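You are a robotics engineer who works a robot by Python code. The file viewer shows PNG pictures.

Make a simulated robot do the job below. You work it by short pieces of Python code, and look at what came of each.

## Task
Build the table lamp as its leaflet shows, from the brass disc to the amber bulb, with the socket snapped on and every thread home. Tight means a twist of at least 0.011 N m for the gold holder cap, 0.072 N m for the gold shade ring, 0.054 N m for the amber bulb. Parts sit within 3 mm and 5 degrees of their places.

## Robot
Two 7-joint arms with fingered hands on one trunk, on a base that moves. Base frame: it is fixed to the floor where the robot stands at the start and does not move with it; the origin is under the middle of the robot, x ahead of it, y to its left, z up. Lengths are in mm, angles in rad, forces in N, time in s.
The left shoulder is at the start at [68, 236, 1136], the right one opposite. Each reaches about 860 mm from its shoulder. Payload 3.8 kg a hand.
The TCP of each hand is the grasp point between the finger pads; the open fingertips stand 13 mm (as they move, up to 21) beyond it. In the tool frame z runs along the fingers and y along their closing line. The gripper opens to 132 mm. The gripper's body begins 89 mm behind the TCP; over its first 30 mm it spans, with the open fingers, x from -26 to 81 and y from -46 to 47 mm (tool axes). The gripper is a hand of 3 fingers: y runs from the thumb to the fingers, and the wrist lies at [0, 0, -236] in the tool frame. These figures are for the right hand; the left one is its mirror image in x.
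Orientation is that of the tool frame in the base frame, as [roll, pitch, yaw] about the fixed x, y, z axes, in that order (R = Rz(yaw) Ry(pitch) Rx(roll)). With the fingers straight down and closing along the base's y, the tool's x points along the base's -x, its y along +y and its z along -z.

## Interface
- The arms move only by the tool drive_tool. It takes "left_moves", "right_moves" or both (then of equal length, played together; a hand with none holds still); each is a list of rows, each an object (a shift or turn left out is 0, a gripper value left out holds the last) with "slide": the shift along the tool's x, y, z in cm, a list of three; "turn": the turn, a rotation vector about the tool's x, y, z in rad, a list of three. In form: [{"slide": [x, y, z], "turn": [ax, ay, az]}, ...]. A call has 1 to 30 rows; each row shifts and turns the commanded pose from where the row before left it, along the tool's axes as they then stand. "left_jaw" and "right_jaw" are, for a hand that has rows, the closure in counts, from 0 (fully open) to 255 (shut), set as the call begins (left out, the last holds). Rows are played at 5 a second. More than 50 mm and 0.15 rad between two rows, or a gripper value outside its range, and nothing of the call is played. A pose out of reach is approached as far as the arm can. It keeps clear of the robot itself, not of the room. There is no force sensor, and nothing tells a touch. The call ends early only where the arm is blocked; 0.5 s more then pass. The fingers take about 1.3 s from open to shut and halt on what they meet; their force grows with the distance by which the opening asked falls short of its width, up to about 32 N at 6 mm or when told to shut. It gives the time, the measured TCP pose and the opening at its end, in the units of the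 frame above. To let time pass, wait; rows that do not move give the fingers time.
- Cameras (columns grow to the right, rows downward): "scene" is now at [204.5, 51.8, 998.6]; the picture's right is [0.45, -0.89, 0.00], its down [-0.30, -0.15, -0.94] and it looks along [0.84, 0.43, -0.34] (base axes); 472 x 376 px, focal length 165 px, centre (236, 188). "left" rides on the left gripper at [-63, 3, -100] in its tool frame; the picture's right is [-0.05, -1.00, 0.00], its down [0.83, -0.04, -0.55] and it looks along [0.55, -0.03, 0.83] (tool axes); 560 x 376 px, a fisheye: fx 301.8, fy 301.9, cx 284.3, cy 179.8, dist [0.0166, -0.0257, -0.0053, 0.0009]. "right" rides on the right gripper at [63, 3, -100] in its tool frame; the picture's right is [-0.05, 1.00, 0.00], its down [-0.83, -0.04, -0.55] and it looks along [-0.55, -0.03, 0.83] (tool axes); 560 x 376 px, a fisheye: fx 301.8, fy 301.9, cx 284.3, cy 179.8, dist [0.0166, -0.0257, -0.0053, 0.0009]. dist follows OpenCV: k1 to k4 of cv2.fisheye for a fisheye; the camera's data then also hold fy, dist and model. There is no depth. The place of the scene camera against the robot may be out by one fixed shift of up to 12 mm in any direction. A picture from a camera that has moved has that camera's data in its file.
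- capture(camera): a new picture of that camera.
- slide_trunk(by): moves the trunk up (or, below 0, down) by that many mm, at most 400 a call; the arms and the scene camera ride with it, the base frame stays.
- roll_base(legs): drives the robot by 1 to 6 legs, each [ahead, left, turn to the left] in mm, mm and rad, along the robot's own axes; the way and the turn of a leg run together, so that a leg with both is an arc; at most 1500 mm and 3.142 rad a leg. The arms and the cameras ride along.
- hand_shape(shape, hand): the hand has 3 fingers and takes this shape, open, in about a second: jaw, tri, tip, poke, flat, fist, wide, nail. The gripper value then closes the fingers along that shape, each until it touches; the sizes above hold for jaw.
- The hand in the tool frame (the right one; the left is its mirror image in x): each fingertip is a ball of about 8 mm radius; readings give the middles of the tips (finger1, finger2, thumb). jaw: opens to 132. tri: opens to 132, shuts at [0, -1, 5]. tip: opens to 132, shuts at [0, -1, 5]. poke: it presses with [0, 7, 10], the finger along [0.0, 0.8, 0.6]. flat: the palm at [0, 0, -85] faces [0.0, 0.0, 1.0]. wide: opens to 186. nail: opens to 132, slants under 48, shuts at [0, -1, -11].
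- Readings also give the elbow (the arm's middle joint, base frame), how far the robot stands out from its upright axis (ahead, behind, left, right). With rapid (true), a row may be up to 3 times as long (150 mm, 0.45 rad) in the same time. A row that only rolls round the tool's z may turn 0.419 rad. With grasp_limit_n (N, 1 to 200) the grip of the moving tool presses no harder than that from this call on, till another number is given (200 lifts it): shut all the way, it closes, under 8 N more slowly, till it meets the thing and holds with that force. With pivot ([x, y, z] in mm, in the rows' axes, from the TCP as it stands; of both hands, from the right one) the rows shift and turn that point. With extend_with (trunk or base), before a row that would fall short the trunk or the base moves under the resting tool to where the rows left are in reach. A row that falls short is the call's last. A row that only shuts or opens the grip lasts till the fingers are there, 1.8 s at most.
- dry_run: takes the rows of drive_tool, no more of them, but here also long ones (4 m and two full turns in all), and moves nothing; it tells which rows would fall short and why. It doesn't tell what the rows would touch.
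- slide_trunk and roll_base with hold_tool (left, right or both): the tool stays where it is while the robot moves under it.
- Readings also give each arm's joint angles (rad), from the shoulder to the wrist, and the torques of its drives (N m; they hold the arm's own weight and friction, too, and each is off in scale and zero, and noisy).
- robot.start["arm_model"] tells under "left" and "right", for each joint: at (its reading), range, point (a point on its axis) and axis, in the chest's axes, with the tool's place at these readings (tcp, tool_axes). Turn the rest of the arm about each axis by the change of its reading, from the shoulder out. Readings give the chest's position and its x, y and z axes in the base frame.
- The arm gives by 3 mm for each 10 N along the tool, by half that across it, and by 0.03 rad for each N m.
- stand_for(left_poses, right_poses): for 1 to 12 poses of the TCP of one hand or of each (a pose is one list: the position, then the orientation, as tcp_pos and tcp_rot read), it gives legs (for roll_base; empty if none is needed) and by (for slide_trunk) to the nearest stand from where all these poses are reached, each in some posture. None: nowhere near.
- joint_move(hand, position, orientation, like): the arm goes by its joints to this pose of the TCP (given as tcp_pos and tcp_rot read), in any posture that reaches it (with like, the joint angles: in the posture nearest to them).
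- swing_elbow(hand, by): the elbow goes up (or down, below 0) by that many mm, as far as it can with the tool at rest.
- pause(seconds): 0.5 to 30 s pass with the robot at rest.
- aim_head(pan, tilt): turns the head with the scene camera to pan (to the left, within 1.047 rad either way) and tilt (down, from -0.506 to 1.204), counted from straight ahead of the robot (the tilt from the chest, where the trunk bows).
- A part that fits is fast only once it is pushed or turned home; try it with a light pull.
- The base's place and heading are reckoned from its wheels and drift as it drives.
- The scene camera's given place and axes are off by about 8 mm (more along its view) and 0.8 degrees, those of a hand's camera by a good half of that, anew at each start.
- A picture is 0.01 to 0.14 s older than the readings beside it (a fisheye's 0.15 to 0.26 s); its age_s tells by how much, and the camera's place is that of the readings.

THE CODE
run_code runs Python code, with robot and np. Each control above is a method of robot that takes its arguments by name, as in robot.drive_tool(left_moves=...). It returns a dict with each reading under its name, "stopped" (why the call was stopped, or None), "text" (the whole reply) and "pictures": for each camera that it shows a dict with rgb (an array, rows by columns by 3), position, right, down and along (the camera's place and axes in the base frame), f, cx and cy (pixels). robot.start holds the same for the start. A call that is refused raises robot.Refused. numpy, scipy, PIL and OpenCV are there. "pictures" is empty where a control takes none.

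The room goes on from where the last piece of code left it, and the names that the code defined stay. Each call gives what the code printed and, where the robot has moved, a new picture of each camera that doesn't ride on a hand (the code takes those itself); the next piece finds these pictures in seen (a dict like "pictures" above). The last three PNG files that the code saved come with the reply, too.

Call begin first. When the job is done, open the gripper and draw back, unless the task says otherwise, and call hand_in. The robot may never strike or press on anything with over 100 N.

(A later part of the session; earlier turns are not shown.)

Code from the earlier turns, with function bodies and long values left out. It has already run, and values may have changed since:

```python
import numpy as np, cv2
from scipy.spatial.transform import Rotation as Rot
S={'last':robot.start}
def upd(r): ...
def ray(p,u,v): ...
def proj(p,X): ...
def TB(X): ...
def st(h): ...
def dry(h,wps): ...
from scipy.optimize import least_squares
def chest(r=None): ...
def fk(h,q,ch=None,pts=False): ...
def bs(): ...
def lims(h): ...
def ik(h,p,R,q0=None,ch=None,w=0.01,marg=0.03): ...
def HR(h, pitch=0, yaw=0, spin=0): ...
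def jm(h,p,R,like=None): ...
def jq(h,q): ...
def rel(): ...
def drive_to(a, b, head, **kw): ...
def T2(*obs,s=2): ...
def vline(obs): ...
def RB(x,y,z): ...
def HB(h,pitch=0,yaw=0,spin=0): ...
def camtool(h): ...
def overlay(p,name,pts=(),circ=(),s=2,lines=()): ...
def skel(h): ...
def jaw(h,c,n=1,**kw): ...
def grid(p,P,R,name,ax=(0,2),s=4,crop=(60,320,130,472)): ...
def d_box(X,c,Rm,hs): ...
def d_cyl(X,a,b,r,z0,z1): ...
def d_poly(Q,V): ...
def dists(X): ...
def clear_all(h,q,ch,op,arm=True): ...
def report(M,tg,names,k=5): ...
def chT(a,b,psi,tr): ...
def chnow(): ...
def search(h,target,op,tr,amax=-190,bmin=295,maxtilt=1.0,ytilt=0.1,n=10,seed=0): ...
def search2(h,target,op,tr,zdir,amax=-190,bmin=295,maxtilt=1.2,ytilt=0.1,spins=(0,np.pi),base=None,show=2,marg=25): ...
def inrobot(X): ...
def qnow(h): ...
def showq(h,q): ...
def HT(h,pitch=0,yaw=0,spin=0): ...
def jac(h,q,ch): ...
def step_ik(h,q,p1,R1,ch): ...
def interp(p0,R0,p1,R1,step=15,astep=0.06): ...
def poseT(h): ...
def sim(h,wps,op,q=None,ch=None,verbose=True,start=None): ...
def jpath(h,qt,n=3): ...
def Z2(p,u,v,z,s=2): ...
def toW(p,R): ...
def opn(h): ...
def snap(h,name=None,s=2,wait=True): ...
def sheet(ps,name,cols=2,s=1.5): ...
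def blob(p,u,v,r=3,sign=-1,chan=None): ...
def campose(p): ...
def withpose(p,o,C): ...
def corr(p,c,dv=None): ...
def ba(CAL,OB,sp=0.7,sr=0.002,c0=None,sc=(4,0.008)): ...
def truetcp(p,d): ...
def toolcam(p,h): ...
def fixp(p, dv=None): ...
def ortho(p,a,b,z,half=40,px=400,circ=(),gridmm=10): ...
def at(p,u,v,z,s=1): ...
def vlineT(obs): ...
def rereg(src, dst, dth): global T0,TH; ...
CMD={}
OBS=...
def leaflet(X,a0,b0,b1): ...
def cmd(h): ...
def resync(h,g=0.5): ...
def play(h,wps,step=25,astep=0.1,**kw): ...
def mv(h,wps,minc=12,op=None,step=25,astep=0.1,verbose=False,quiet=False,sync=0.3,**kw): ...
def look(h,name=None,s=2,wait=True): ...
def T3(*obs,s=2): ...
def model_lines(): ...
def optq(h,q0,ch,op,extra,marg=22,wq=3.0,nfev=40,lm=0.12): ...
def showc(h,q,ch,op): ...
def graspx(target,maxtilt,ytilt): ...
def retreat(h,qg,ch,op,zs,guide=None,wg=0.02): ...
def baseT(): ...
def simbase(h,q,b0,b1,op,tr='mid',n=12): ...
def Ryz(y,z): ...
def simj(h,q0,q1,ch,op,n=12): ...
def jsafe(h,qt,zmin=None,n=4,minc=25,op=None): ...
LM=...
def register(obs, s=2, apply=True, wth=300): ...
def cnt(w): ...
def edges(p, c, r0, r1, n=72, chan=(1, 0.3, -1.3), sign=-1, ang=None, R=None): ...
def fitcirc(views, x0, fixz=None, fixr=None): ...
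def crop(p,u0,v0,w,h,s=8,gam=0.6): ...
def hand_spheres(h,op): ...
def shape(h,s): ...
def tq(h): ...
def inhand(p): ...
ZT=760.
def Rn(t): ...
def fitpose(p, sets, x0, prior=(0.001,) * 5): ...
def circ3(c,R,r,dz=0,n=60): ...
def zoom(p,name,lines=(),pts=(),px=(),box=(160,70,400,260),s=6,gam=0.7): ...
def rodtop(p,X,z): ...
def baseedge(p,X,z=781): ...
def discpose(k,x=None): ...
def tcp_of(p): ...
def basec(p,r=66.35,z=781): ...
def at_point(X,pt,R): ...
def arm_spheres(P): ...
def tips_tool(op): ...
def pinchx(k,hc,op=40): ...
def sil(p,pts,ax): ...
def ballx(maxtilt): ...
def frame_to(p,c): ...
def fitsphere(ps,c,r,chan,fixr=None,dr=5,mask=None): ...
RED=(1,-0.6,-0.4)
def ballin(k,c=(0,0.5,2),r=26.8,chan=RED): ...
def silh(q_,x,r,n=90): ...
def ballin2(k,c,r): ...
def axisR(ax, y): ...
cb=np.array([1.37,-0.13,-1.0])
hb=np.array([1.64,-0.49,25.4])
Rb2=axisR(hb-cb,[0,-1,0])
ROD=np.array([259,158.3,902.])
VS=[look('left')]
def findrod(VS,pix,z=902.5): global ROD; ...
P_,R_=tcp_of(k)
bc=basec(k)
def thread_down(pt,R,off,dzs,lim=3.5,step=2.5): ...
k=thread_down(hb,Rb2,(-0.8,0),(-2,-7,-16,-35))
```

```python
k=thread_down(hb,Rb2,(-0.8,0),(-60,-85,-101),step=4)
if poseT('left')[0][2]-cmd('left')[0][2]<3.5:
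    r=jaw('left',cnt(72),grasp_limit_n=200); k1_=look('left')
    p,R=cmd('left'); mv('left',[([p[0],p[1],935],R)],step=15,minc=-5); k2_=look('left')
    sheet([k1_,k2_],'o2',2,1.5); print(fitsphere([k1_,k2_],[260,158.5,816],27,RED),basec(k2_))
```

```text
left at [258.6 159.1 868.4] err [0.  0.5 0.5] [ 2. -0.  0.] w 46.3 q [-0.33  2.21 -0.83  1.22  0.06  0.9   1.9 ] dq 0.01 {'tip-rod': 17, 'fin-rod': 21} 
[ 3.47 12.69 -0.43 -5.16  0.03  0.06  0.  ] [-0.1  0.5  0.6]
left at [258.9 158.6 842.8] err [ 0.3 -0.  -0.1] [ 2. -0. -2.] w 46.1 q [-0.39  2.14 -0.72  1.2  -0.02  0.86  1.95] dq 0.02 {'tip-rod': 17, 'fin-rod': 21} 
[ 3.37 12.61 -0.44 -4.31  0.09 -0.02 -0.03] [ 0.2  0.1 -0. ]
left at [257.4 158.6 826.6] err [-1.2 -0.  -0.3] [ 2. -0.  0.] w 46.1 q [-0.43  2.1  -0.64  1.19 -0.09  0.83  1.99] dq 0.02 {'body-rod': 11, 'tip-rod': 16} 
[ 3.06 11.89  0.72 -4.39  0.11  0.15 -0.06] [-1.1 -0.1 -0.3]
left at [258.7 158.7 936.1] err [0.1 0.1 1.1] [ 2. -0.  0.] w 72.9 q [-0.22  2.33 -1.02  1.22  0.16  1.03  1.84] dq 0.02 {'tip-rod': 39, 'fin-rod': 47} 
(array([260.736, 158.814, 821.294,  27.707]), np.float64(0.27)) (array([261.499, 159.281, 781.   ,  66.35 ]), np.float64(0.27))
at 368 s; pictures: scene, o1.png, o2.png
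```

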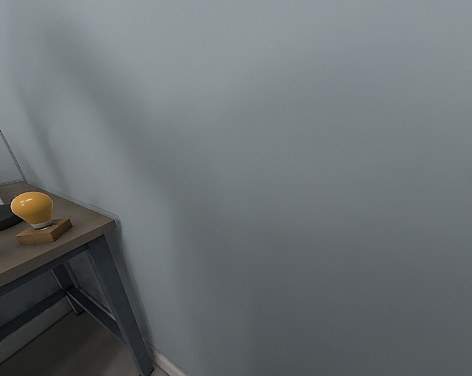

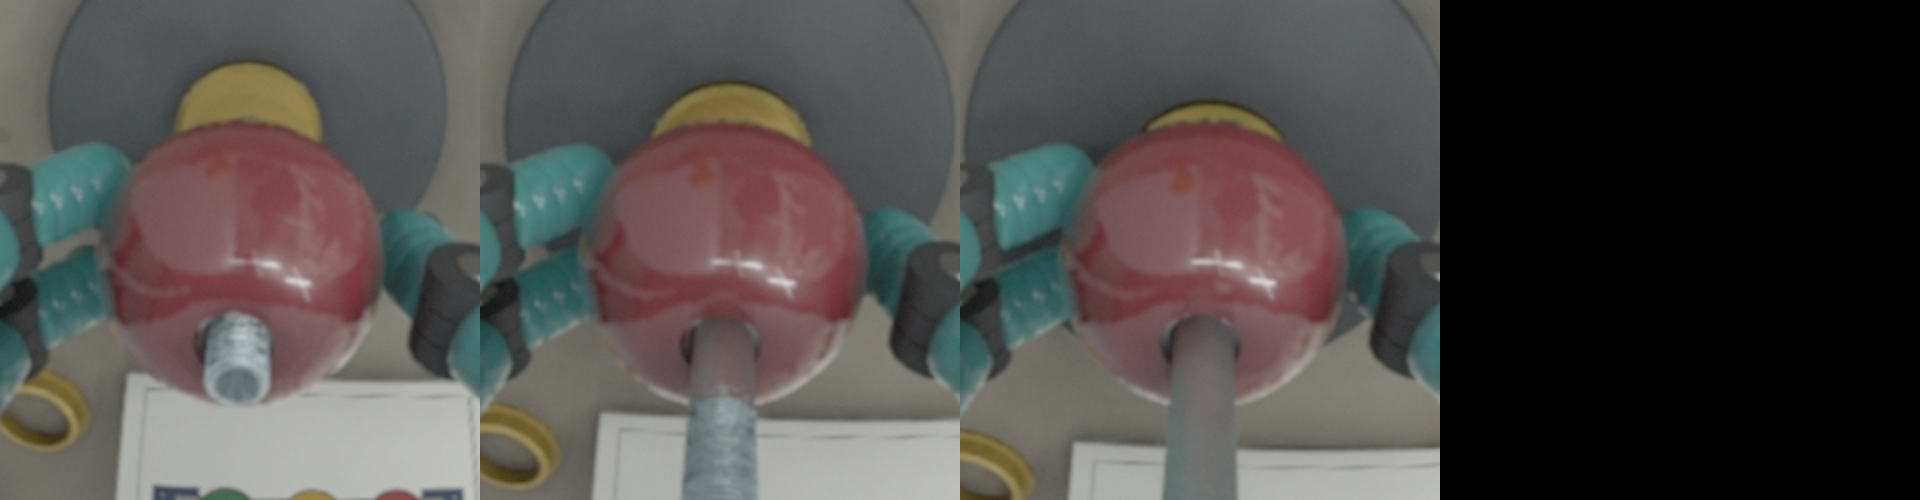

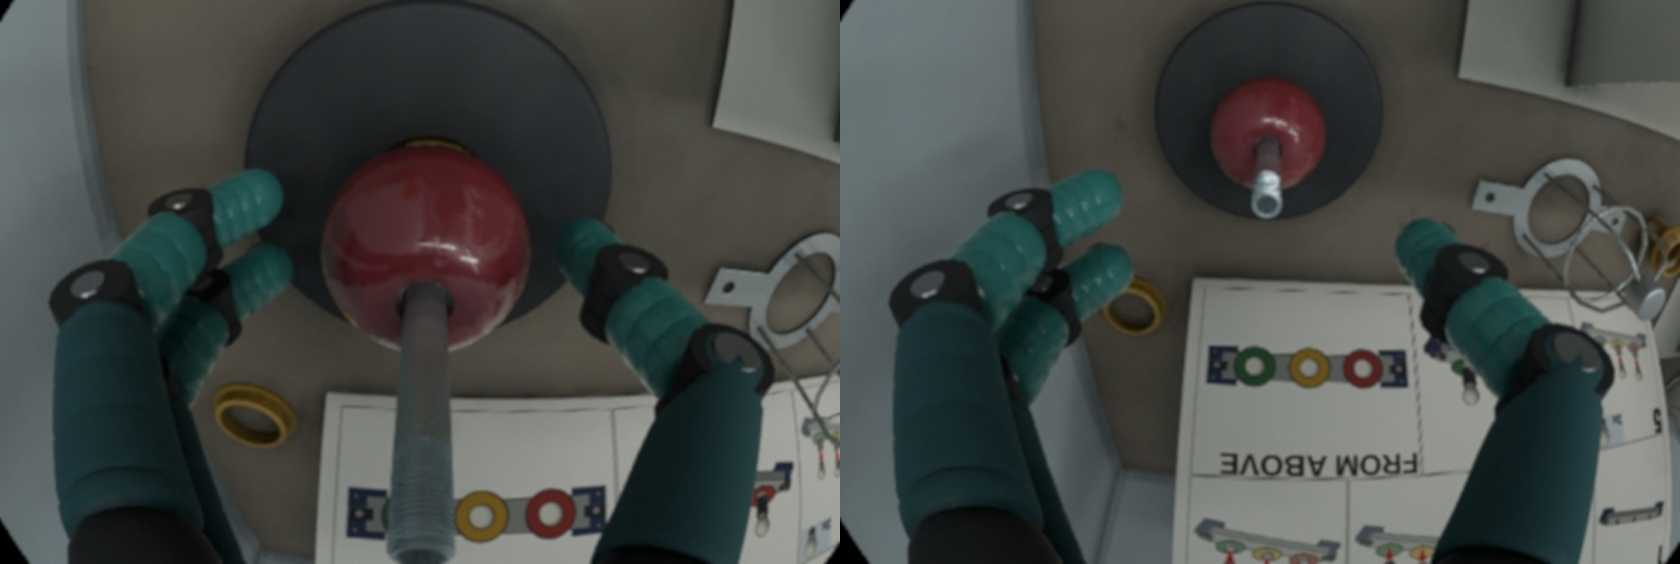

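```python
OBS['cyl']['red']=(260,158.5,28,790,847)
Rt1=Ryz([-0.7,-0.7,0],[0,0,-1]); Rt2=Ryz([-1,0.1,0],[0,0,-1])
sim('left',[([250,160,990],Rb2),([150,160,990],Rt1),([120,150,960],Rt2)],73,start=cmd('left'))
for y in ([1,0,0],[0.8,-0.6,0],[0.8,0.6,0],[-1,0,0],[-0.8,-0.6,0]):
    R_=Ryz(y,[0,0,-1]); print(y); sim('left',[([250,160,990],Rb2),([90,190,960],R_),([84.6,209.7,788],R_)],62,start=cmd('left'))
```

```text
-> [250. 160. 990.] err 0.0 q [-0.14  2.43 -1.14  1.23  0.21  1.13  1.81] lim 0.13 elb [ -19.  236. 1329.] {'tip-rod': 49, 'fin-rod': 58, 'fin-yard': 83, 'fin-wallR': 88}
 -> [150. 160. 990.] err 0.0 q [ 0.58  2.56 -1.23  1.74 -0.49  0.97  1.6 ] lim 0.01 elb [ -39.  339. 1374.] {'fin-yard': 57, 'tip-yard': 77, 'fin-wallR': 92, 'tip-rod': 96}
 -> [120. 150. 960.] err 0.0 q [ 0.76  2.51 -1.26  1.87 -0.73  0.93  0.96] lim 0.06 elb [ -20.  360. 1356.] {'fin-yard': 64, 'tip-yard': 80, 'fin-wallR': 99, 'body-yard': 100}
[1, 0, 0]
 -> [250. 160. 990.] err 0.0 q [-0.14  2.43 -1.14  1.23  0.21  1.13  1.81] lim 0.13 elb [ -19.  236. 1329.] {'tip-rod': 45, 'fin-rod': 55, 'fin-yard': 84, 'tip-red': 90}
 -> [ 90. 190. 960.] err 100.2 q [-0.18  2.56 -1.21  1.9   0.54  0.64  2.98] lim 0.01 elb [ -49.  221. 1350.] {'box-yard': 5, 'body-yard': 16, 'ring-yard': 24, 'fin-yard': 25}
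 -> [ 85. 210. 788.] err 89.3 q [-0.35  2.41 -0.86  2.04  0.64  0.25  2.97] lim 0.03 elb [ -14.  211. 1307.] {'tip-teal': 3, 'fin-teal': 7, 'cam-bulb': 23, 'box-yard': 28}
[0.8, -0.6, 0]
 -> [250. 160. 990.] err 0.0 q [-0.14  2.43 -1.14  1.23  0.21  1.13  1.81] lim 0.13 elb [ -19.  236. 1329.] {'tip-rod': 45, 'fin-rod': 55, 'fin-yard': 84, 'tip-red': 90}
 -> [ 90. 190. 960.] err 63.2 q [ 0.19  2.56 -1.23  1.89 -0.06  0.66  2.92] lim 0.01 elb [ -47.  276. 1373.] {'fin-yard': 37, 'tip-yard': 62, 'tip-rod': 75, 'body-yard': 79}
 -> [ 85. 210. 788.] err 53.5 q [-0.08  2.33 -1.01  2.05 -0.09  0.21  2.98] lim 0.03 elb [   3.  249. 1310.] {'tip-teal': 2, 'fin-teal': 11, 'fin-bulb': 26, 'box-yard': 29}
[0.8, 0.6, 0]
 -> [250. 160. 990.] err 0.0 q [-0.14  2.43 -1.14  1.23  0.21  1.13  1.81] lim 0.13 elb [ -19.  236. 1329.] {'tip-rod': 45, 'fin-rod': 55, 'fin-yard': 84, 'tip-red': 90}
 -> [ 90. 190. 960.] err 160.1 q [-0.16  2.55 -1.26  2.29  1.15  0.38  2.92] lim 0.02 elb [ -46.  225. 1350.] {'body-yard': -26, 'ring-yard': -7, 'box-yard': 1, 'fin-yard': 8}
 -> [ 85. 210. 788.] err 147.9 q [-0.71  2.55 -0.74  2.1   1.44  0.44  2.92] lim 0.02 elb [ -40.  154. 1279.] {'fin-yard': -13, 'tip-teal': 15, 'body-yard': 15, 'tip-yard': 18}
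[-1, 0, 0]
 -> [250. 160. 990.] err 0.0 q [-0.14  2.43 -1.14  1.23  0.21  1.13  1.81] lim 0.13 elb [ -19.  236. 1329.] {'tip-rod': 45, 'fin-rod': 55, 'fin-yard': 84, 'tip-red': 90}
 -> [ 90. 190. 960.] err 14.2 q [ 1.51  2.56 -1.6   2.06 -1.22  1.22  1.39] lim 0.01 elb [   6.  455. 1281.] {'fin-yard': 52, 'tip-yard': 73, 'body-yard': 77, 'cam-yard': 84}
 -> [ 85. 210. 788.] err 7.9 q [ 1.2   2.27 -1.93  2.06 -1.35  0.55  1.46] lim 0.29 elb [  38.  368. 1274.] {'tip-teal': 4, 'fin-teal': 8, 'cam-yard': 9, 'box-bulb': 24}
[-0.8, -0.6, 0]
 -> [250. 160. 990.] err 0.0 q [-0.14  2.43 -1.14  1.23  0.21  1.13  1.81] lim 0.13 elb [ -19.  236. 1329.] {'tip-rod': 45, 'fin-rod': 55, 'fin-yard': 84, 'tip-red': 90}
 -> [ 90. 190. 960.] err 14.7 q [ 1.47  2.56 -1.59  2.06 -1.2   1.2   2.02] lim 0.01 elb [   4.  452. 1286.] {'fin-yard': 35, 'tip-yard': 58, 'body-yard': 73, 'tip-bulb': 88}
 -> [ 85. 210. 788.] err 8.3 q [ 1.2   2.27 -1.93  2.06 -1.35  0.55  2.1 ] lim 0.29 elb [  38.  368. 1274.] {'tip-teal': 4, 'fin-teal': 7, 'fin-bulb': 11, 'tip-bulb': 23}
at 368 s; pictures: none, as the robot has not moved
```

```python
Rt2=Ryz([-0.95,0.3,0],[0,0,-1])
mv('left',[([255,160,985],Rb2),([240,150,985],Rt1),([230,150,985],Rt2)],verbose=True)
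b=baseT(); drive_to(b[0]-110,b[1],b[2]); CMD.clear()
ka=look('left','ka')
mv('left',[([110,170,935],Rt2)],verbose=True)
kb=look('left','kb')
```

```text
-> [255. 160. 985.] err 0.0 q [-0.15  2.41 -1.13  1.21  0.2   1.13  1.81] lim 0.15 elb [ -14.  237. 1324.] {'tip-rod': 48, 'fin-rod': 57, 'fin-yard': 85, 'fin-wallR': 88}
 -> [240. 150. 985.] err 0.0 q [ 0.02  2.42 -1.11  1.28 -0.    1.08  1.17] lim 0.15 elb [ -16.  254. 1336.] {'tip-rod': 72, 'fin-rod': 82, 'fin-wallR': 88, 'cam-yard': 90}
 -> [230. 150. 985.] err 0.0 q [ 0.3   2.39 -1.16  1.35 -0.26  1.07  0.25] lim 0.17 elb [  -8.  288. 1339.] {'tip-rod': 71, 'fin-rod': 80, 'cam-yard': 83, 'box-wallR': 102}
left at [228.8 149.6 985.3] err [-1.2 -0.4  0.3] [-0. -1.  3.] w 72.9 q [ 0.27  2.4  -1.15  1.35 -0.25  1.06  0.25] dq 0.03 {'tip-rod': 71, 'fin-rod': 81} 
base tab [-594.083  396.687] head -1.611 chest [-597.38   376.987 1135.8  ] bow 0.332 out [280.0, 280.0, 800.0, 643.0] trunk [-431.0, 51.0] stop None
 -> [110. 170. 935.] err 0.0 q [ 0.28  2.36 -1.21  1.48 -0.24  0.9   0.22] lim 0.2 elb [-111.  290. 1333.] {'cam-yard': 51, 'tip-bulb': 54, 'fin-bulb': 63, 'tip-yard': 85}
left at [107.9 170.  934.7] err [-2.1 -0.  -0.3] [ 1. -2.  8.] w 72.9 q [ 0.28  2.37 -1.21  1.48 -0.24  0.9   0.23] dq 0.01 {'cam-yard': 53, 'tip-bulb': 55}
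at 376 s; pictures: scene, ka.png, kb.png
```

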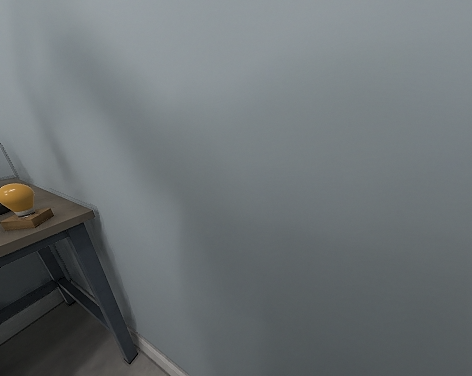

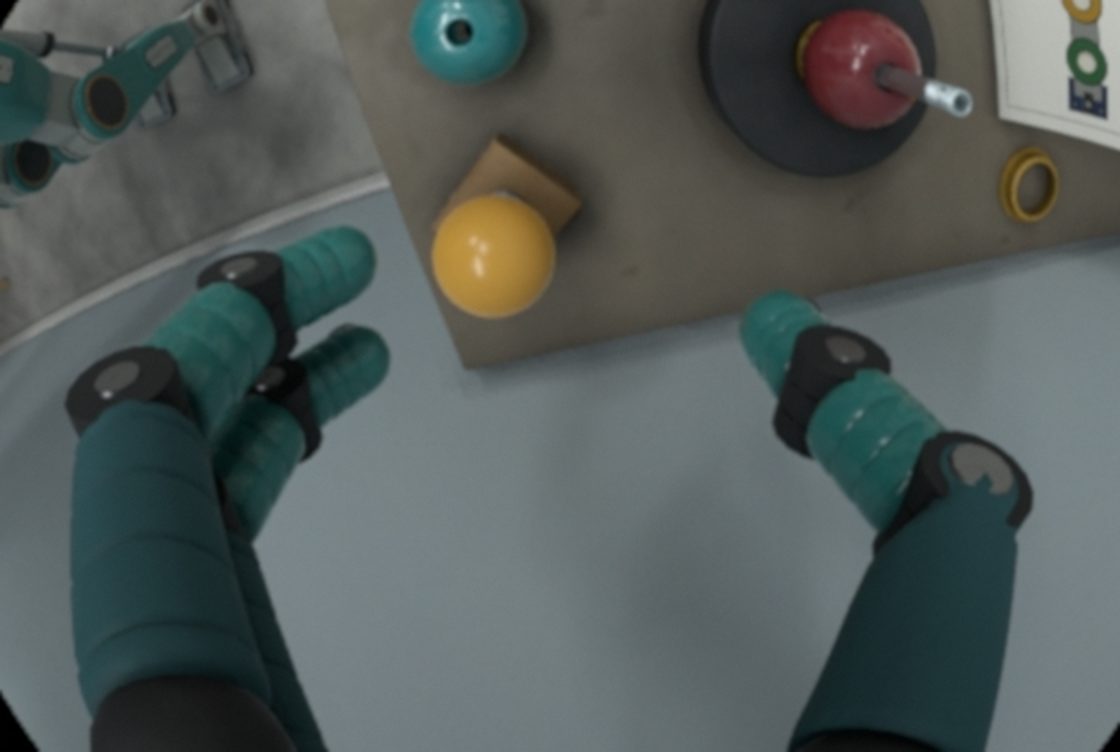

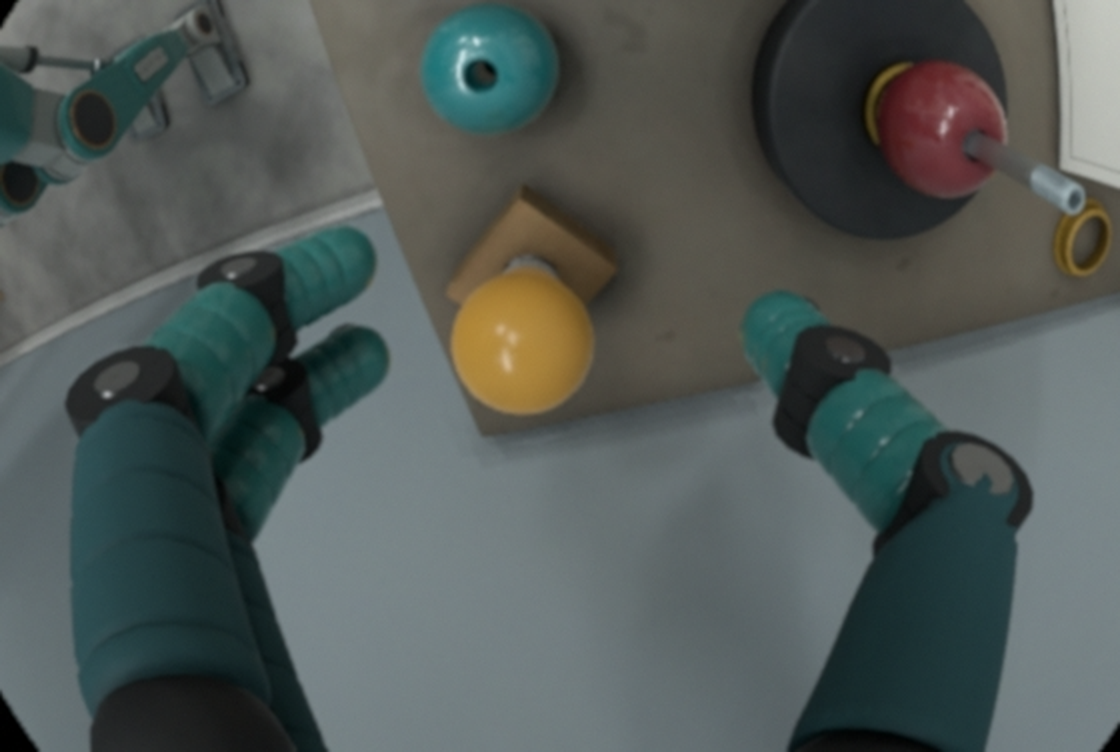

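```python
LM['rod']=(259,158.3,903); LM['teal']=(84.6,209.7,808)
register([(ka,'rod',962,103),(kb,'rod',1075,200),(ka,'ring',1033,187),(ka,'BR',1000,116),(kb,'BR',1059,168),(ka,'teal',459,33),(kb,'teal',481,73)])
TEAL=(-1,0.5,0.5); AMB=(1,0.3,-1.3)
print('teal',fitsphere([ka,kb],[84.6,209.7,785],26,TEAL),T3((ka,459,33),(kb,481,73)))
cB=T3((ka,493,256),(kb,522,340))[0]; print('bulb',cB,fitsphere([ka,kb],cB,30,AMB))
OBS['cyl']['teal']=(84.6,209.7,20,ZT,808)
Rt=Ryz([-0.92,-0.39,0],[0,0,-1])
sim('left',[([90,190,930],Rt),([84.6,209.7,860],Rt),([84.6,209.7,787],Rt)],64,start=cmd('left'))
```

```text
shift [2.682 2.515 0.003] res px [ 0.8  0.2  0.8 -1.9  2.   1.6 -0.5  1.4 -0.3 -0.4 -0.8  0.3 -0.5  0.3  0.1]
teal (array([ 86.966, 210.138, 799.592,  25.562]), np.float64(0.38)) (array([ 84.924, 209.725, 806.608]), [0.2, 0.2])
bulb [ 74.635 112.642 838.338] (array([ 75.816, 114.526, 843.377,  26.216]), np.float64(0.27))
 -> [ 90. 190. 930.] err 0.0 q [ 0.14  2.45 -1.24  1.6  -0.03  0.81  0.76] lim 0.12 elb [-132.  272. 1349.] {'tip-bulb': 46, 'fin-yard': 51, 'fin-bulb': 55, 'tip-yard': 61}
 -> [ 85. 210. 860.] err 0.0 q [ 0.12  2.32 -1.24  1.65 -0.05  0.64  0.74] lim 0.25 elb [-105.  275. 1318.] {'tip-bulb': 25, 'fin-bulb': 27, 'fin-yard': 39, 'tip-yard': 52}
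 -> [ 85. 210. 787.] err 0.0 q [ 0.03  2.14 -1.12  1.6  -0.16  0.51  0.82] lim 0.43 elb [ -74.  276. 1268.] {'tip-teal': 12, 'fin-teal': 15, 'fin-bulb': 27, 'body-yard': 31}
at 376 s; pictures: none, as the robot has not moved
```

```python
jaw('left',cnt(66))
mv('left',[([90,190,930],Rt),([84.8,209.7,850],Rt)],step=15,sync=0.5)
kc=look('left')
def spherefit(ps,c,r):
    x=np.r_[c,r].astype(float)
    for it in range(3):
        D=[]
        for p in ps:
            dist=np.linalg.norm(x[:3]-p['position']); e=silh(p,x[:3],x[3]/np.sqrt(1-(x[3]/dist)**2)); D.append((np.array(p['position']),np.array([ray(p,u,v) for u,v in e[:,:2]])))
        x0=x.copy(); f=lambda x: np.concatenate([np.linalg.norm(np.cross(d,x[:3]-o),axis=1)-x[3] for o,d in D]+[1e-3*(x-x0)])
        x=least_squares(f,x,loss='cauchy',f_scale=0.25).x
    return x,np.median(np.abs(f(x))).round(2)
print(spherefit([ka,kb,kc],[84.8,209.7,786],26.5))
mv('left',[([84.8,209.7,815],Rt)],step=10,minc=5,sync=0.3)
kd=look('left'); xs=spherefit([kb,kc,kd],[84.8,209.7,786],26.5); print(xs)
zoom(kd,'o0',lines=[circ3(xs[0][:3],frame_to(kd,xs[0][:3]),xs[0][3]*1.018)],box=(160,40,400,230),s=4)
```

```text
left at [ 87.1 207.5 852.2] err [ 2.3 -2.2  2.2] [-1.  0. -4.] w 66.6 q [ 0.11  2.3  -1.23  1.64 -0.05  0.63  0.74] dq 0.01 {'fin-bulb': 26, 'tip-bulb': 30} 
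(array([ 85.716, 209.266, 786.629,  27.364]), np.float64(0.45))
left at [ 84.4 209.8 815.4] err [-0.4  0.1  0.4] [-1.  0. -4.] w 66.6 q [ 0.07  2.22 -1.18  1.63 -0.09  0.56  0.77] dq 0.01 {'tip-teal': 14, 'fin-teal': 20} 
(array([ 85.194, 208.667, 785.471,  27.759]), np.float64(0.29))
at 383 s; pictures: scene, o0.png
```

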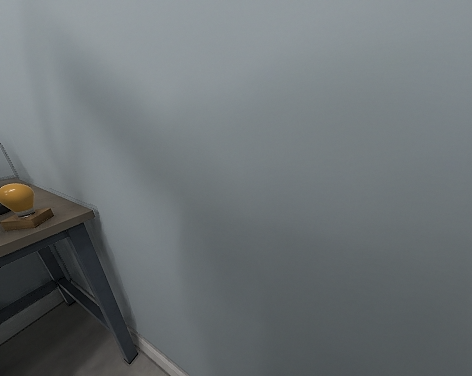

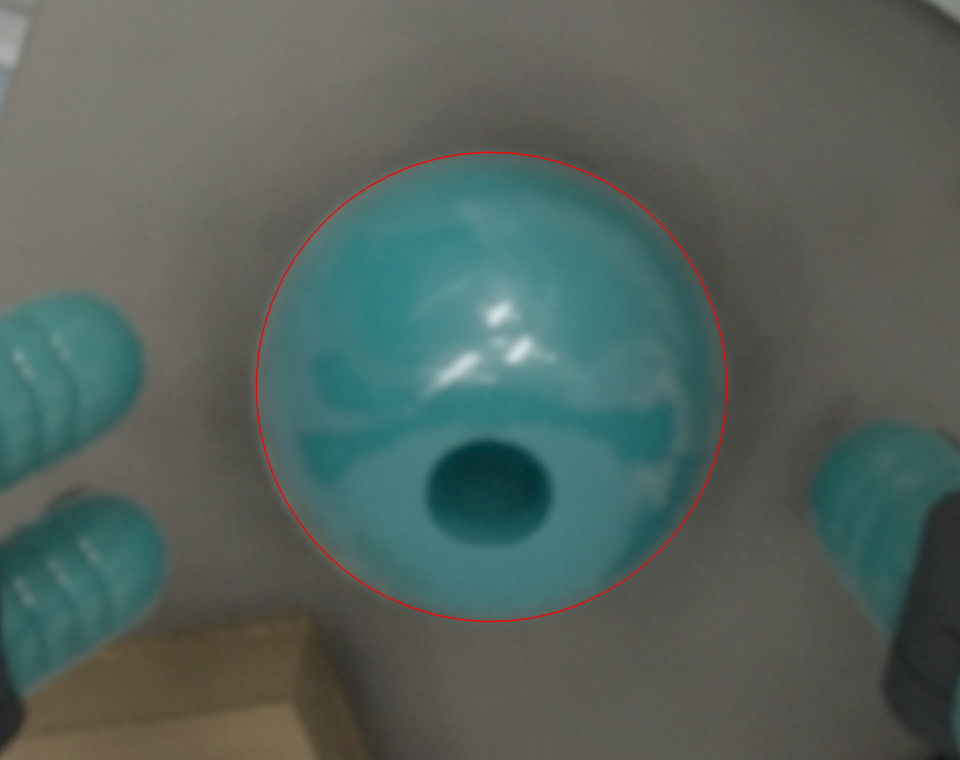

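```python
BALL=np.array([85.2,209.1,786.3])
mv('left',[(BALL+[0,0,1.5]-Rt[:,1]*0.5,Rt)],step=6,minc=5,sync=0)
k0_=look('left'); print(ballin2(k0_,[0,0,1],27.3)[0],tcp_of(k0_)[0])
r=jaw('left',255,grasp_limit_n=12); print(r['left_grip_width'],r['left_fingertips'])
k1_=look('left')
mv('left',[([85,209,860],Rt),([95,185,960],Rt)],step=12,minc=5)
k2_=look('left'); print(S['last']['left_grip_width'],S['last']['left_fingertips'])
sheet([crop(k,160,70,240,200,2) for k in (k0_,k1_,k2_)],'o1',3,1)
def ballaxis(k,c,r):
    x,e=ballin2(k,c,r); q_=inhand(k); h=np.sqrt(r**2-6**2); eh=edges(q_,x+[0,0,-h],3.5,9,chan=(1,1,1),sign=1); hc=fitcirc([(q_,eh)],[*x[:2],x[2]-h,6],fixz=x[2]-h)[0]; return x,hc
print(ballaxis(k2_,[0,0,1],27.3))
```

```text
left at [ 86.  210.7 789.4] err [0.3 1.4 1.6] [-0.  3. -4.] w 66.6 q [ 0.03  2.14 -1.13  1.6  -0.15  0.52  0.81] dq 0.01 {'tip-teal': 14, 'fin-teal': 17} 
[0.147 0.388 1.289] [ 85.265 210.741 788.992]
47.9 [[-12.3, 32.0, 4.4], [11.7, 33.1, 4.6], [0.4, -32.8, 4.2]]
NOT MOVED ok True worst 4.7
 -> [ 85. 209. 860.] err 0.0 q [ 0.11  2.32 -1.23  1.65 -0.04  0.64  0.73] lim 0.25 elb [-105.  273. 1318.] {'tip-teal': 5, 'fin-teal': 9, 'fin-bulb': 26, 'body-yard': 32}
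 -> [ 95. 185. 960.] err 0.0 q [ 0.14  2.49 -1.24  1.55 -0.02  0.9   0.75] lim 0.08 elb [-141.  271. 1358.] {'tip-bulb': 27, 'fin-bulb': 29, 'fin-yard': 40, 'tip-yard': 53}
Traceback (most recent call last):
  File "code107", line 7, in <module>
    mv('left',[([85,209,860],Rt),([95,185,960],Rt)],step=12,minc=5)
    ~~^^^^^^^^^^^^^^^^^^^^^^^^^^^^^^^^^^^^^^^^^^^^^^^^^^^^^^^^^^^^^
  File "code48", line 39, in mv
    raise RuntimeError('unsafe')
RuntimeError: unsafe
at 387 s; pictures: scene
```

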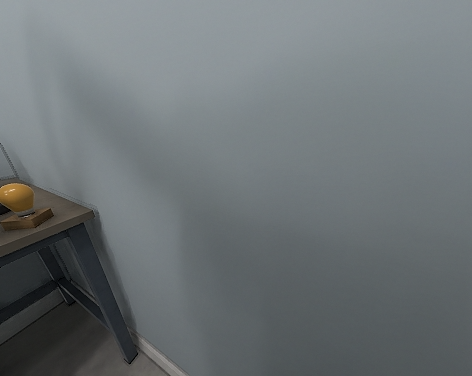

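```python
OBS['cyl'].pop('teal')
mv('left',[([85,209,860],Rt),([95,185,960],Rt)],step=12,minc=5)
k2_=look('left'); print(S['last']['left_grip_width'],S['last']['left_fingertips'])
sheet([crop(k,160,70,240,200,2) for k in (k0_,k1_,k2_)],'o1',3,1)
def ballaxis(k,c,r):
    x,e=ballin2(k,c,r); q_=inhand(k); h=np.sqrt(r**2-6**2); eh=edges(q_,x+[0,0,-h],3.5,9,chan=(1,1,1),sign=1); hc=fitcirc([(q_,eh)],[*x[:2],x[2]-h,6],fixz=x[2]-h)[0]; return x,hc
for k in (k0_,k1_,k2_): print(ballaxis(k,[0,0,1],27.3))
```

```text
left at [ 95.7 183.8 961.1] err [ 0.7 -1.2  1.1] [-1.  0. -4.] w 47.8 q [ 0.14  2.49 -1.24  1.54 -0.01  0.9   0.75] dq 0.01 {'fin-yard': 60, 'tip-yard': 71} 
47.8 [[-12.3, 32.0, 4.4], [11.7, 33.1, 4.6], [0.4, -32.8, 4.2]]
(array([0.147, 0.388, 1.289]), array([ -1.436,   0.319, -25.344,   5.992]))
(array([0.149, 1.19 , 0.709]), array([ -1.384,   1.391, -25.924,   6.006]))
(array([1.061, 1.154, 2.459]), array([  0.22 ,   1.386, -24.173,   6.151]))
at 391 s; pictures: scene, o1.png
```

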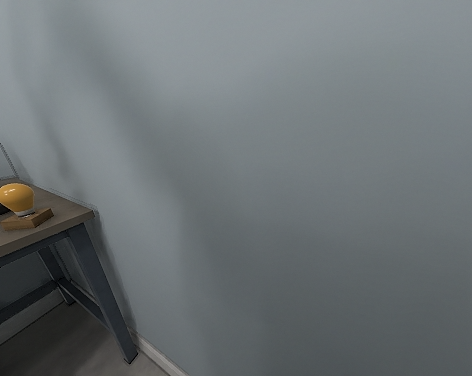

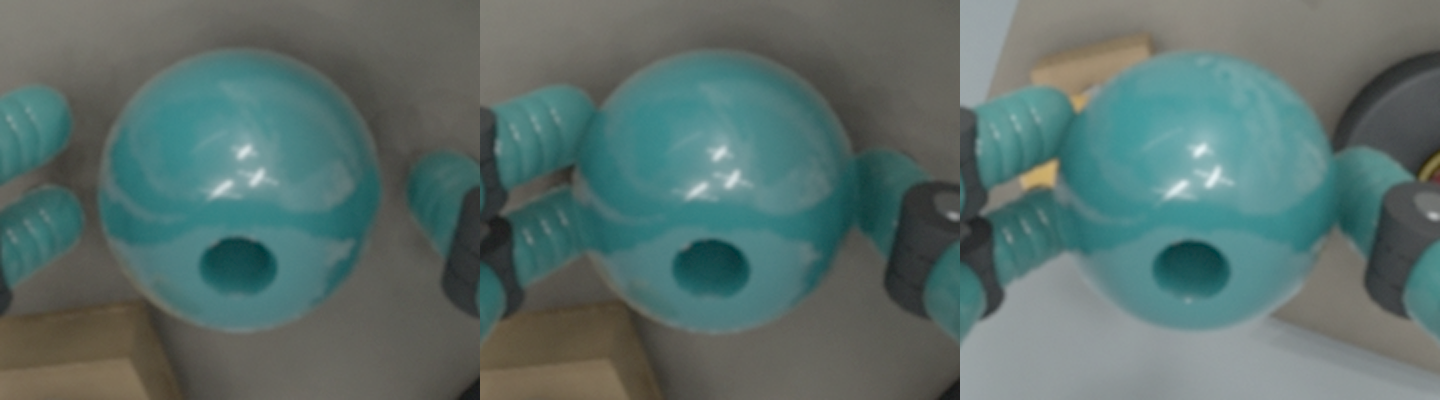

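```python
hb=np.array([0.9,1.15,27.5]); Rt=Ryz([-0.7,-0.7,0],[0,0,-1])
mv('left',[([130,160,975],Rt)],step=15)
b=baseT(); drive_to(b[0]+150,b[1]-10,b[2]); CMD.clear()
ROD=np.array([259,158.3,903.]); ex=Rt[:,0]; ey=Rt[:,1]
VS=[]
for P_ in (ROD+ex*40+[0,0,70],ROD+ex*35+ey*25+[0,0,48],ROD+ex*35-ey*20+[0,0,42]):
    mv('left',[(P_,Rt)],step=15,minc=8); VS.append(look('left'))
sheet(VS,'o1',2,1.5)
for p in VS: print(proj(p,ROD)*1.5)
```

```text
left at [132.  160.1 974.6] err [ 2.   0.1 -0.4] [ 3.  4. -1.] w 47.8 q [-0.03  2.41 -1.13  1.29  0.06  1.06  1.12] dq 0.01 {'fin-yard': 62, 'tip-yard': 83} 
base tab [-444.444  384.827] head -1.604 chest [-446.429  367.838 1134.3  ] bow 0.332 out [280.0, 280.0, 795.0, 642.0] trunk [-431.0, 51.0] stop None
left at [286.5 130.8 974.4] err [-0.8  0.8  1.4] [0. 5. 5.] w 48.0 q [-0.09  2.39 -1.02  1.23  0.02  1.09  1.18] dq 0.01 {'tip-rod': 67, 'fin-wallR': 73} 
left at [266.2 119.5 950.5] err [ 0.2  3.6 -0.5] [ 5. -5. -7.] w 48.0 q [-0.12  2.41 -0.96  1.34  0.01  0.98  1.22] dq 0.01 {'tip-rod': 44, 'fin-rod': 52} 
left at [296.4 148.2 946.2] err [-1.5  0.5  1.2] [ 3. -3. -8.] w 48.0 q [-0.09  2.33 -1.04  1.24  0.01  1.02  1.14] dq 0.01 {'tip-rod': 35, 'fin-rod': 44} 
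[[425.561  61.507]]
[[495.11   90.147]]
[[364.558  86.158]]
at 399 s; pictures: scene, o1.png
```

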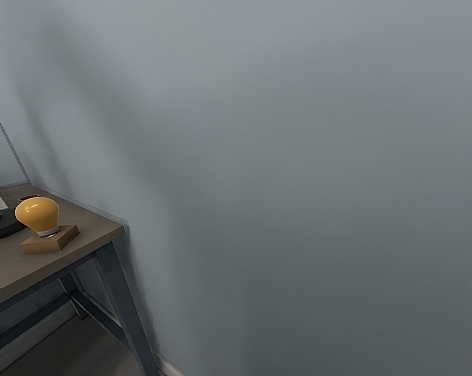

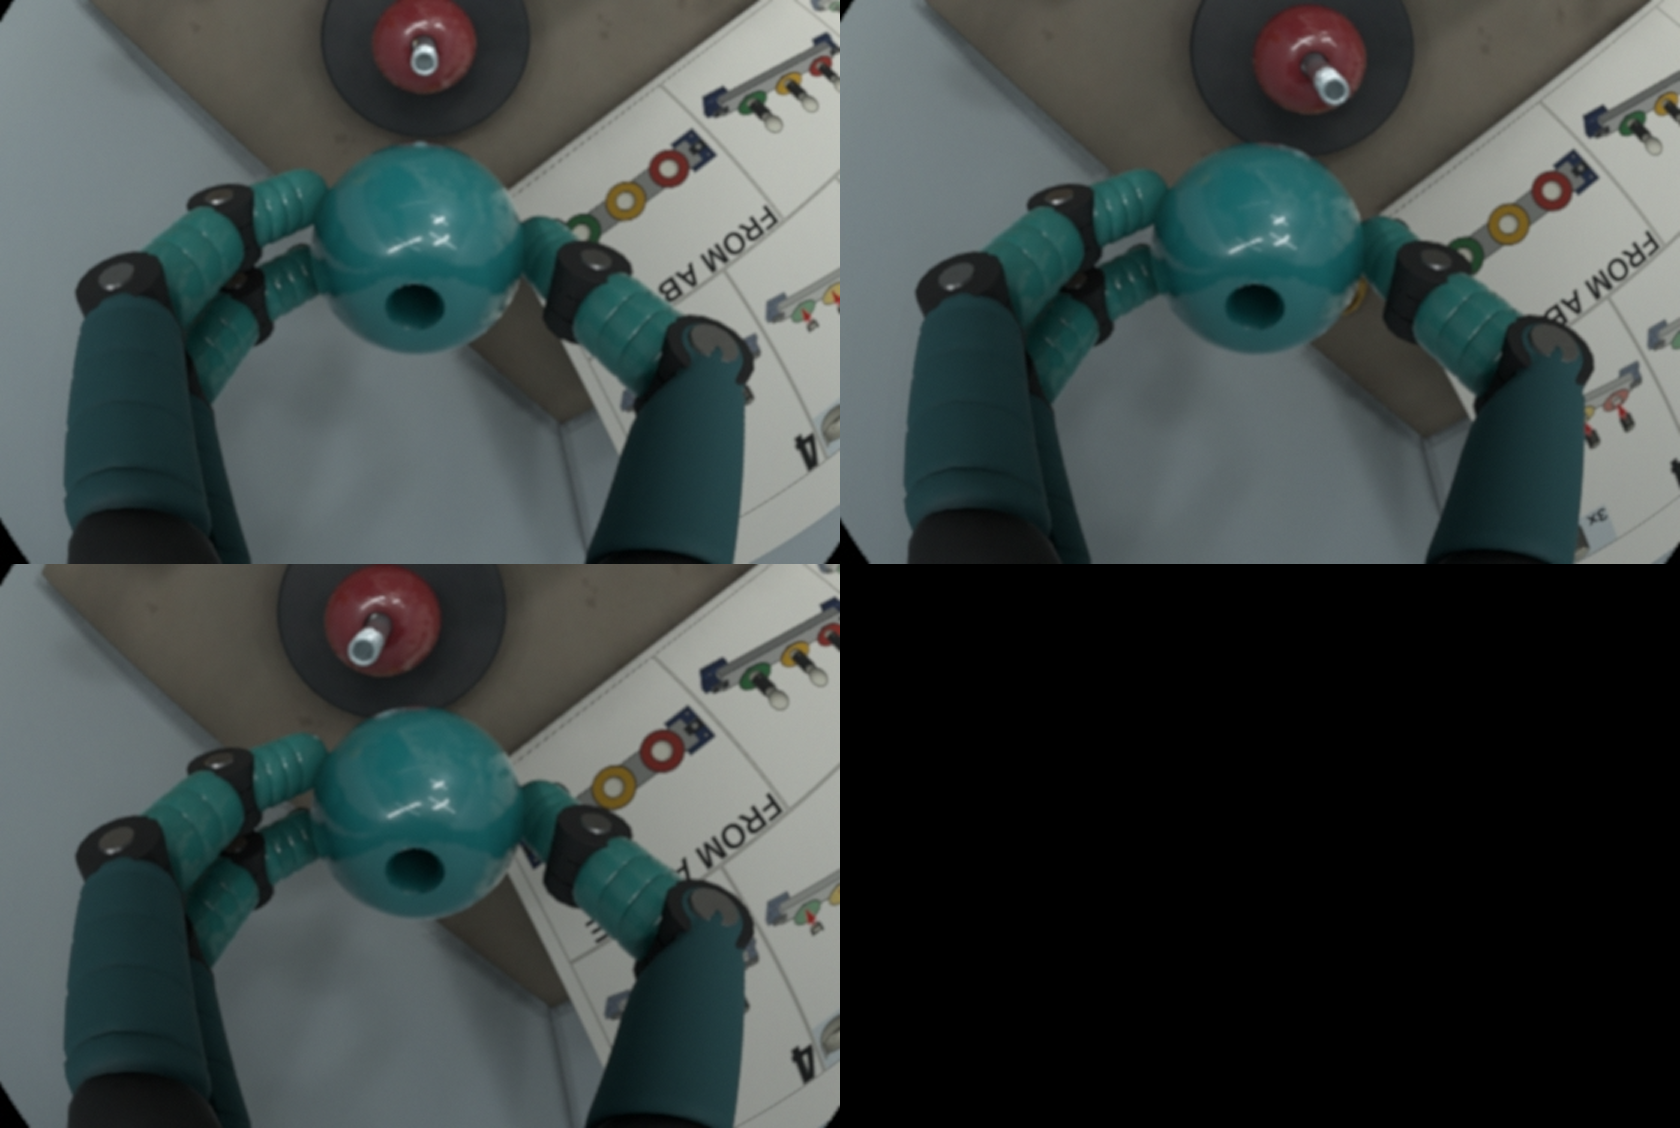

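```python
findrod(VS,[(424,61),(494,90),(363,86)],903.5)
print(ballaxis(VS[2],[0,0,1],27.3))
mv('left',[(at_point(ROD+[15,-5,14],hb,Rt),Rt),(at_point(ROD+[0,0,12],hb,Rt),Rt),(at_point(ROD+[0,0,4],hb,Rt),Rt)],step=6,minc=5,sync=0)
k=look('left'); P_,R_=tcp_of(k); bc=basec(k); print('hole',P_+R_@hb,'base',bc)
```

```text
[258.367 157.939 903.5  ] (array([258.17 , 157.876, 781.   ,  66.35 ]), np.float64(0.16))
[258.314 158.204 903.5  ] (array([258.419, 158.457, 781.   ,  66.35 ]), np.float64(0.17))
[258.418 158.13  903.5  ] (array([258.167, 157.957, 781.   ,  66.35 ]), np.float64(0.18))
rod [258.366 158.091 903.5  ] (array([258.405, 158.066, 903.277,   3.317]), np.float64(0.06))
(array([0.945, 0.84 , 1.842]), array([ -0.451,   1.049, -24.79 ,   6.105]))
left at [257.9 160.3 935.9] err [-0.7  0.8  0.9] [-0.  2.  3.] w 48.0 q [-0.03  2.43 -1.11  1.47  0.06  0.89  1.12] dq 0.0 {'tip-rod': 30, 'fin-rod': 40} 
hole [257.819 158.976 907.677] base (array([258.616, 157.735, 781.   ,  66.35 ]), np.float64(0.26))
at 402 s; pictures: scene
```

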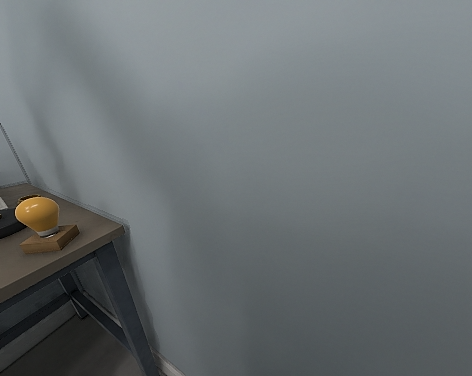

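```python
OBS['cyl'].pop('red')
k=thread_down(hb,Rt,(0.5,-0.8),(-2,-7,-16,-35,-54,-58,-61,-64),lim=2.8)
```

```text
left at [258.2 158.8 927.8] err [-0.8  0.1 -1.2] [-0.  2.  3.] w 48.0 q [-0.04  2.41 -1.1   1.47  0.05  0.88  1.13] dq 0.0 {'tip-rod': 26, 'fin-rod': 36} 
[ 3.66 13.83 -0.71 -4.7  -0.06 -0.02 -0.08] [-0.9  0.2 -1.1]
left at [257.2 157.9 923.4] err [-1.8 -0.9 -0.6] [1. 3. 3.] w 48.3 q [-0.05  2.4  -1.09  1.47  0.05  0.87  1.13] dq 0.0 {'tip-rod': 23, 'fin-rod': 32} 
[ 3.81 13.84 -0.57 -4.22 -0.02  0.   -0.08] [-1.8 -0.9 -0.5]
left at [258.5 158.4 913.3] err [-0.6 -0.3 -1.7] [-0.  2.  3.] w 48.3 q [-0.06  2.39 -1.08  1.47  0.04  0.85  1.13] dq 0.0 {'tip-rod': 20, 'fin-rod': 27} 
[ 3.32 13.57 -0.21 -4.44  0.12 -0.11 -0.13] [-0.6 -0.3 -1.7]
left at [258.7 158.3 896.3] err [-0.4 -0.4  0.3] [1. 3. 3.] w 48.5 q [-0.09  2.35 -1.03  1.47  0.02  0.81  1.15] dq 0.01 {'tip-rod': 18, 'fin-rod': 22} 
[ 4.05 13.48  0.31 -4.85  0.27 -0.49 -0.03] [-0.4 -0.4  0.3]
left at [258.2 158.3 877.3] err [-0.8 -0.5  0.3] [-0.  2.  3.] w 48.5 q [-0.11  2.31 -1.    1.47  0.    0.77  1.16] dq 0.01 {'tip-rod': 17, 'fin-rod': 21} 
[ 3.51 13.98 -0.42 -4.8  -0.05 -0.03 -0.1 ] [-0.8 -0.5  0.2]
left at [258.3 158.6 873.8] err [-0.7 -0.2  0.8] [-0.  2.  3.] w 48.5 q [-0.12  2.31 -1.    1.47  0.    0.77  1.17] dq 0.01 {'tip-rod': 17, 'fin-rod': 21} 
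[ 3.24 12.69 -0.28 -4.18  0.02  0.06 -0.1 ] [-0.8 -0.2  0.7]
left at [259.7 159.  872.4] err [0.7 0.3 2.4] [-0. -1.  3.] w 48.5 q [-0.12  2.3  -0.99  1.47 -0.    0.76  1.17] dq 0.01 {'tip-rod': 16, 'fin-rod': 20} 
[ 3.08 10.98 -0.72 -3.76 -0.11 -0.33 -0.06] [0.7 0.4 2.4]
left at [257.8 158.5 871.9] err [-1.3 -0.2  4.9] [-1. -6.  1.] w 48.8 q [-0.12  2.3  -0.99  1.47 -0.    0.75  1.17] dq 0.02 {'tip-rod': 19, 'fin-rod': 23} 
[ 2.85  8.61  0.14 -2.8   0.19 -0.63 -0.11] [-1.3 -0.2  4.5]
RESIST
at 414 s; pictures: scene, o1.png
```

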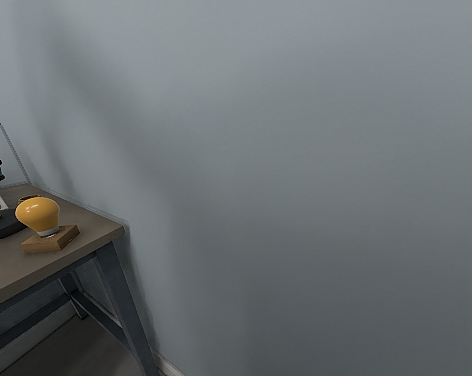

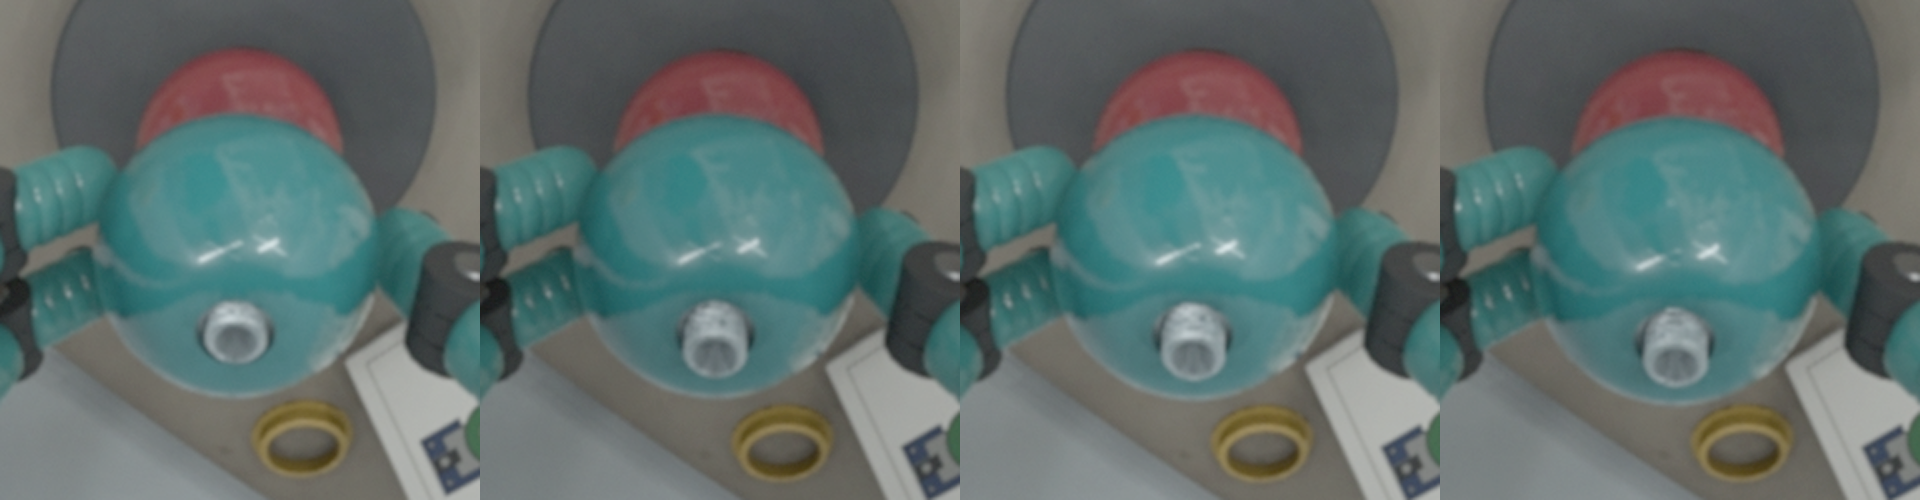

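```python
mv('left',[(at_point(ROD+[0.3,-0.5,-58.5],hb,Rt),Rt)],step=3,minc=0,sync=0)
jaw('left',cnt(75),grasp_limit_n=200)
p,R=cmd('left'); mv('left',[([p[0],p[1],950],R)],step=15,minc=0)
OBS['cyl']['red']=(259,158.3,28,790,897); OBS['cyl']['rod']=(259,158.3,6,ZT,905)
jaw('left',0)
for pit in (0.6,0.8):
    Rs_=Ryz([0,-1,0],[np.sin(pit),0,-np.cos(pit)]); print(pit); sim('left',[([230,158,960],Ryz([0,-1,0],[0.2,0,-1])),([215,158,905],Rs_)],132,start=cmd('left'))
```

```text
left at [257.6 158.7 872.4] err [-1.2 -0.3 -0.1] [-3. -1.  4.] w 49.3 q [-0.12  2.31 -1.    1.48  0.    0.76  1.17] dq 0.01 {'tip-rod': 18, 'fin-rod': 22} 
left at [258.1 158.1 951.6] err [-0.8 -0.9  1.6] [-3. -1.  4.] w 75.4 q [-0.01  2.45 -1.13  1.46  0.06  0.92  1.12] dq 0.01 {'tip-rod': 50, 'fin-rod': 59} 
0.6
 -> [230. 158. 960.] err 0.0 q [ 0.42  2.55 -1.21  1.8  -0.59  0.68  2.45] lim 0.02 elb [   0.  307. 1375.] {'fin-yard': 55, 'tip-red': 70, 'fin-red': 76, 'tip-wallR': 77}
 -> [215. 158. 905.] err 90.8 q [-0.29  2.55 -0.94  1.83 -0.91  0.07  2.99] lim 0.01 elb [  -6.  194. 1336.] {'tip-red': 37, 'fin-red': 39, 'fin-rod': 56, 'tip-rod': 56}
0.8
 -> [230. 158. 960.] err 0.0 q [ 0.42  2.55 -1.21  1.8  -0.59  0.68  2.45] lim 0.02 elb [   0.  307. 1375.] {'fin-yard': 55, 'tip-red': 70, 'fin-red': 76, 'tip-wallR': 77}
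 -> [215. 158. 905.] err 164.8 q [-0.66  2.55 -0.89  1.71 -0.73 -0.18  2.96] lim 0.02 elb [   2.  156. 1289.] {'cam-rod': 27, 'cam-red': 30, 'fin-red': 49, 'fin-rod': 57}
at 419 s; pictures: scene
```

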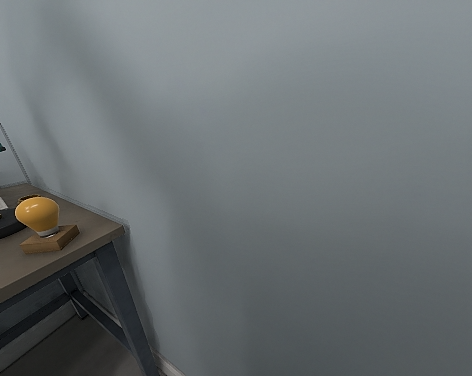

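```python
jaw('left',cnt(20))
mv('left',[([300,190,1000],Rt),([320,230,1090],Rt)],verbose=True)
drive_to(-480,720,-1.57); CMD.clear()
r=upd(robot.slide_trunk(by=51)); bs(); st('left'); print(rel())
pt=RB(480,-190,900); Rr=HB('right',0.0,0.0)
q,e1,e2=ik('right',pt,Rr,[1.5,1.3,-1.2,1.5,-1.2,1.3,-0.6]); print(q,e1,e2)
for t in np.linspace(0,1,5): showq('right',qnow('right')*(1-t)+q*t)
```

```text
-> [ 300.  190. 1000.] err 0.0 q [ 0.06  2.42 -1.28  1.25  0.08  1.13  1.02] lim 0.15 elb [  27.  258. 1338.] {'tip-rod': 43, 'tip-red': 51, 'fin-rod': 53, 'fin-red': 60}
 -> [ 320.  230. 1090.] err 0.0 q [ 0.16  2.43 -1.47  1.01  0.12  1.41  0.92] lim 0.13 elb [  25.  275. 1346.] {'tip-rod': 101, 'tip-red': 104, 'cam-yard': 108, 'fin-rod': 108}
left at [ 317.4  230.1 1087.4] err [-2.6  0.1 -2.6] [-4. -0.  4.] w 20.5 q [ 0.16  2.44 -1.47  1.03  0.11  1.39  0.93] dq 0.02 {'tip-yard': 125, 'fin-yard': 127} 
base tab [-487.848  719.086] head -1.562 chest [-483.898  698.764 1134.4  ] bow 0.332 out [280.0, 280.0, 820.0, 643.0] trunk [-431.0, 51.0] stop None
base tab [-487.877  719.308] head -1.562 chest [-486.299  739.085 1185.1  ] bow 0.111 out [280.0, 280.0, 820.0, 642.0] trunk [-482.0, 0.0] stop None
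left tcp [ 595.8  443.6 1138.3] tab [ 283.53   591.883 1138.3  ] rpy [-3.141 -0.002 -0.409] w 20.5 q [-0.033  2.379 -1.141  0.976 -0.157  1.407  1.148] elb [   1.  684. 1394.] stop None t 427.6
(array([ -19.764,    1.744, 1185.1  ]), 0.11092735131906528)
[ 1.484  0.974 -1.437  1.648 -1.555  1.345 -0.597] 0.0011481412083437523 1.378997813888078e-05
[-0.38  0.69 -0.39  0.82 -0.12  0.13 -0.45] tcp [  15. -575.  456.] z [ 0.35 -0.19 -0.92] y [ 0.36  0.93 -0.05] elb [-121. -433.  950.] wr [ -68. -531.  673.]
[ 0.09  0.76 -0.65  1.03 -0.48  0.43 -0.49] tcp [ 356. -355.  551.] z [ 0.63  0.45 -0.63] y [-0.54  0.84  0.06] elb [  23. -449.  935.] wr [ 208. -461.  701.]
[ 0.55  0.83 -0.91  1.24 -0.84  0.74 -0.52] tcp [ 450. -166.  704.] z [ 0.23  0.82 -0.52] y [-0.95  0.08 -0.3 ] elb [ 156. -447.  983.] wr [ 396. -361.  826.]
[ 1.02  0.9  -1.18  1.44 -1.2   1.04 -0.56] tcp [ 444. -122.  801.] z [-0.15  0.6  -0.79] y [-0.56 -0.71 -0.43] elb [ 251. -433. 1079.] wr [ 479. -263.  987.]
[ 1.48  0.97 -1.44  1.65 -1.55  1.35 -0.6 ] tcp [ 480. -190.  900.] z [-0. -0. -1.] y [-0. -1. -0.] elb [ 292. -413. 1202.] wr [ 480. -190. 1136.]
at 428 s; pictures: scene
```

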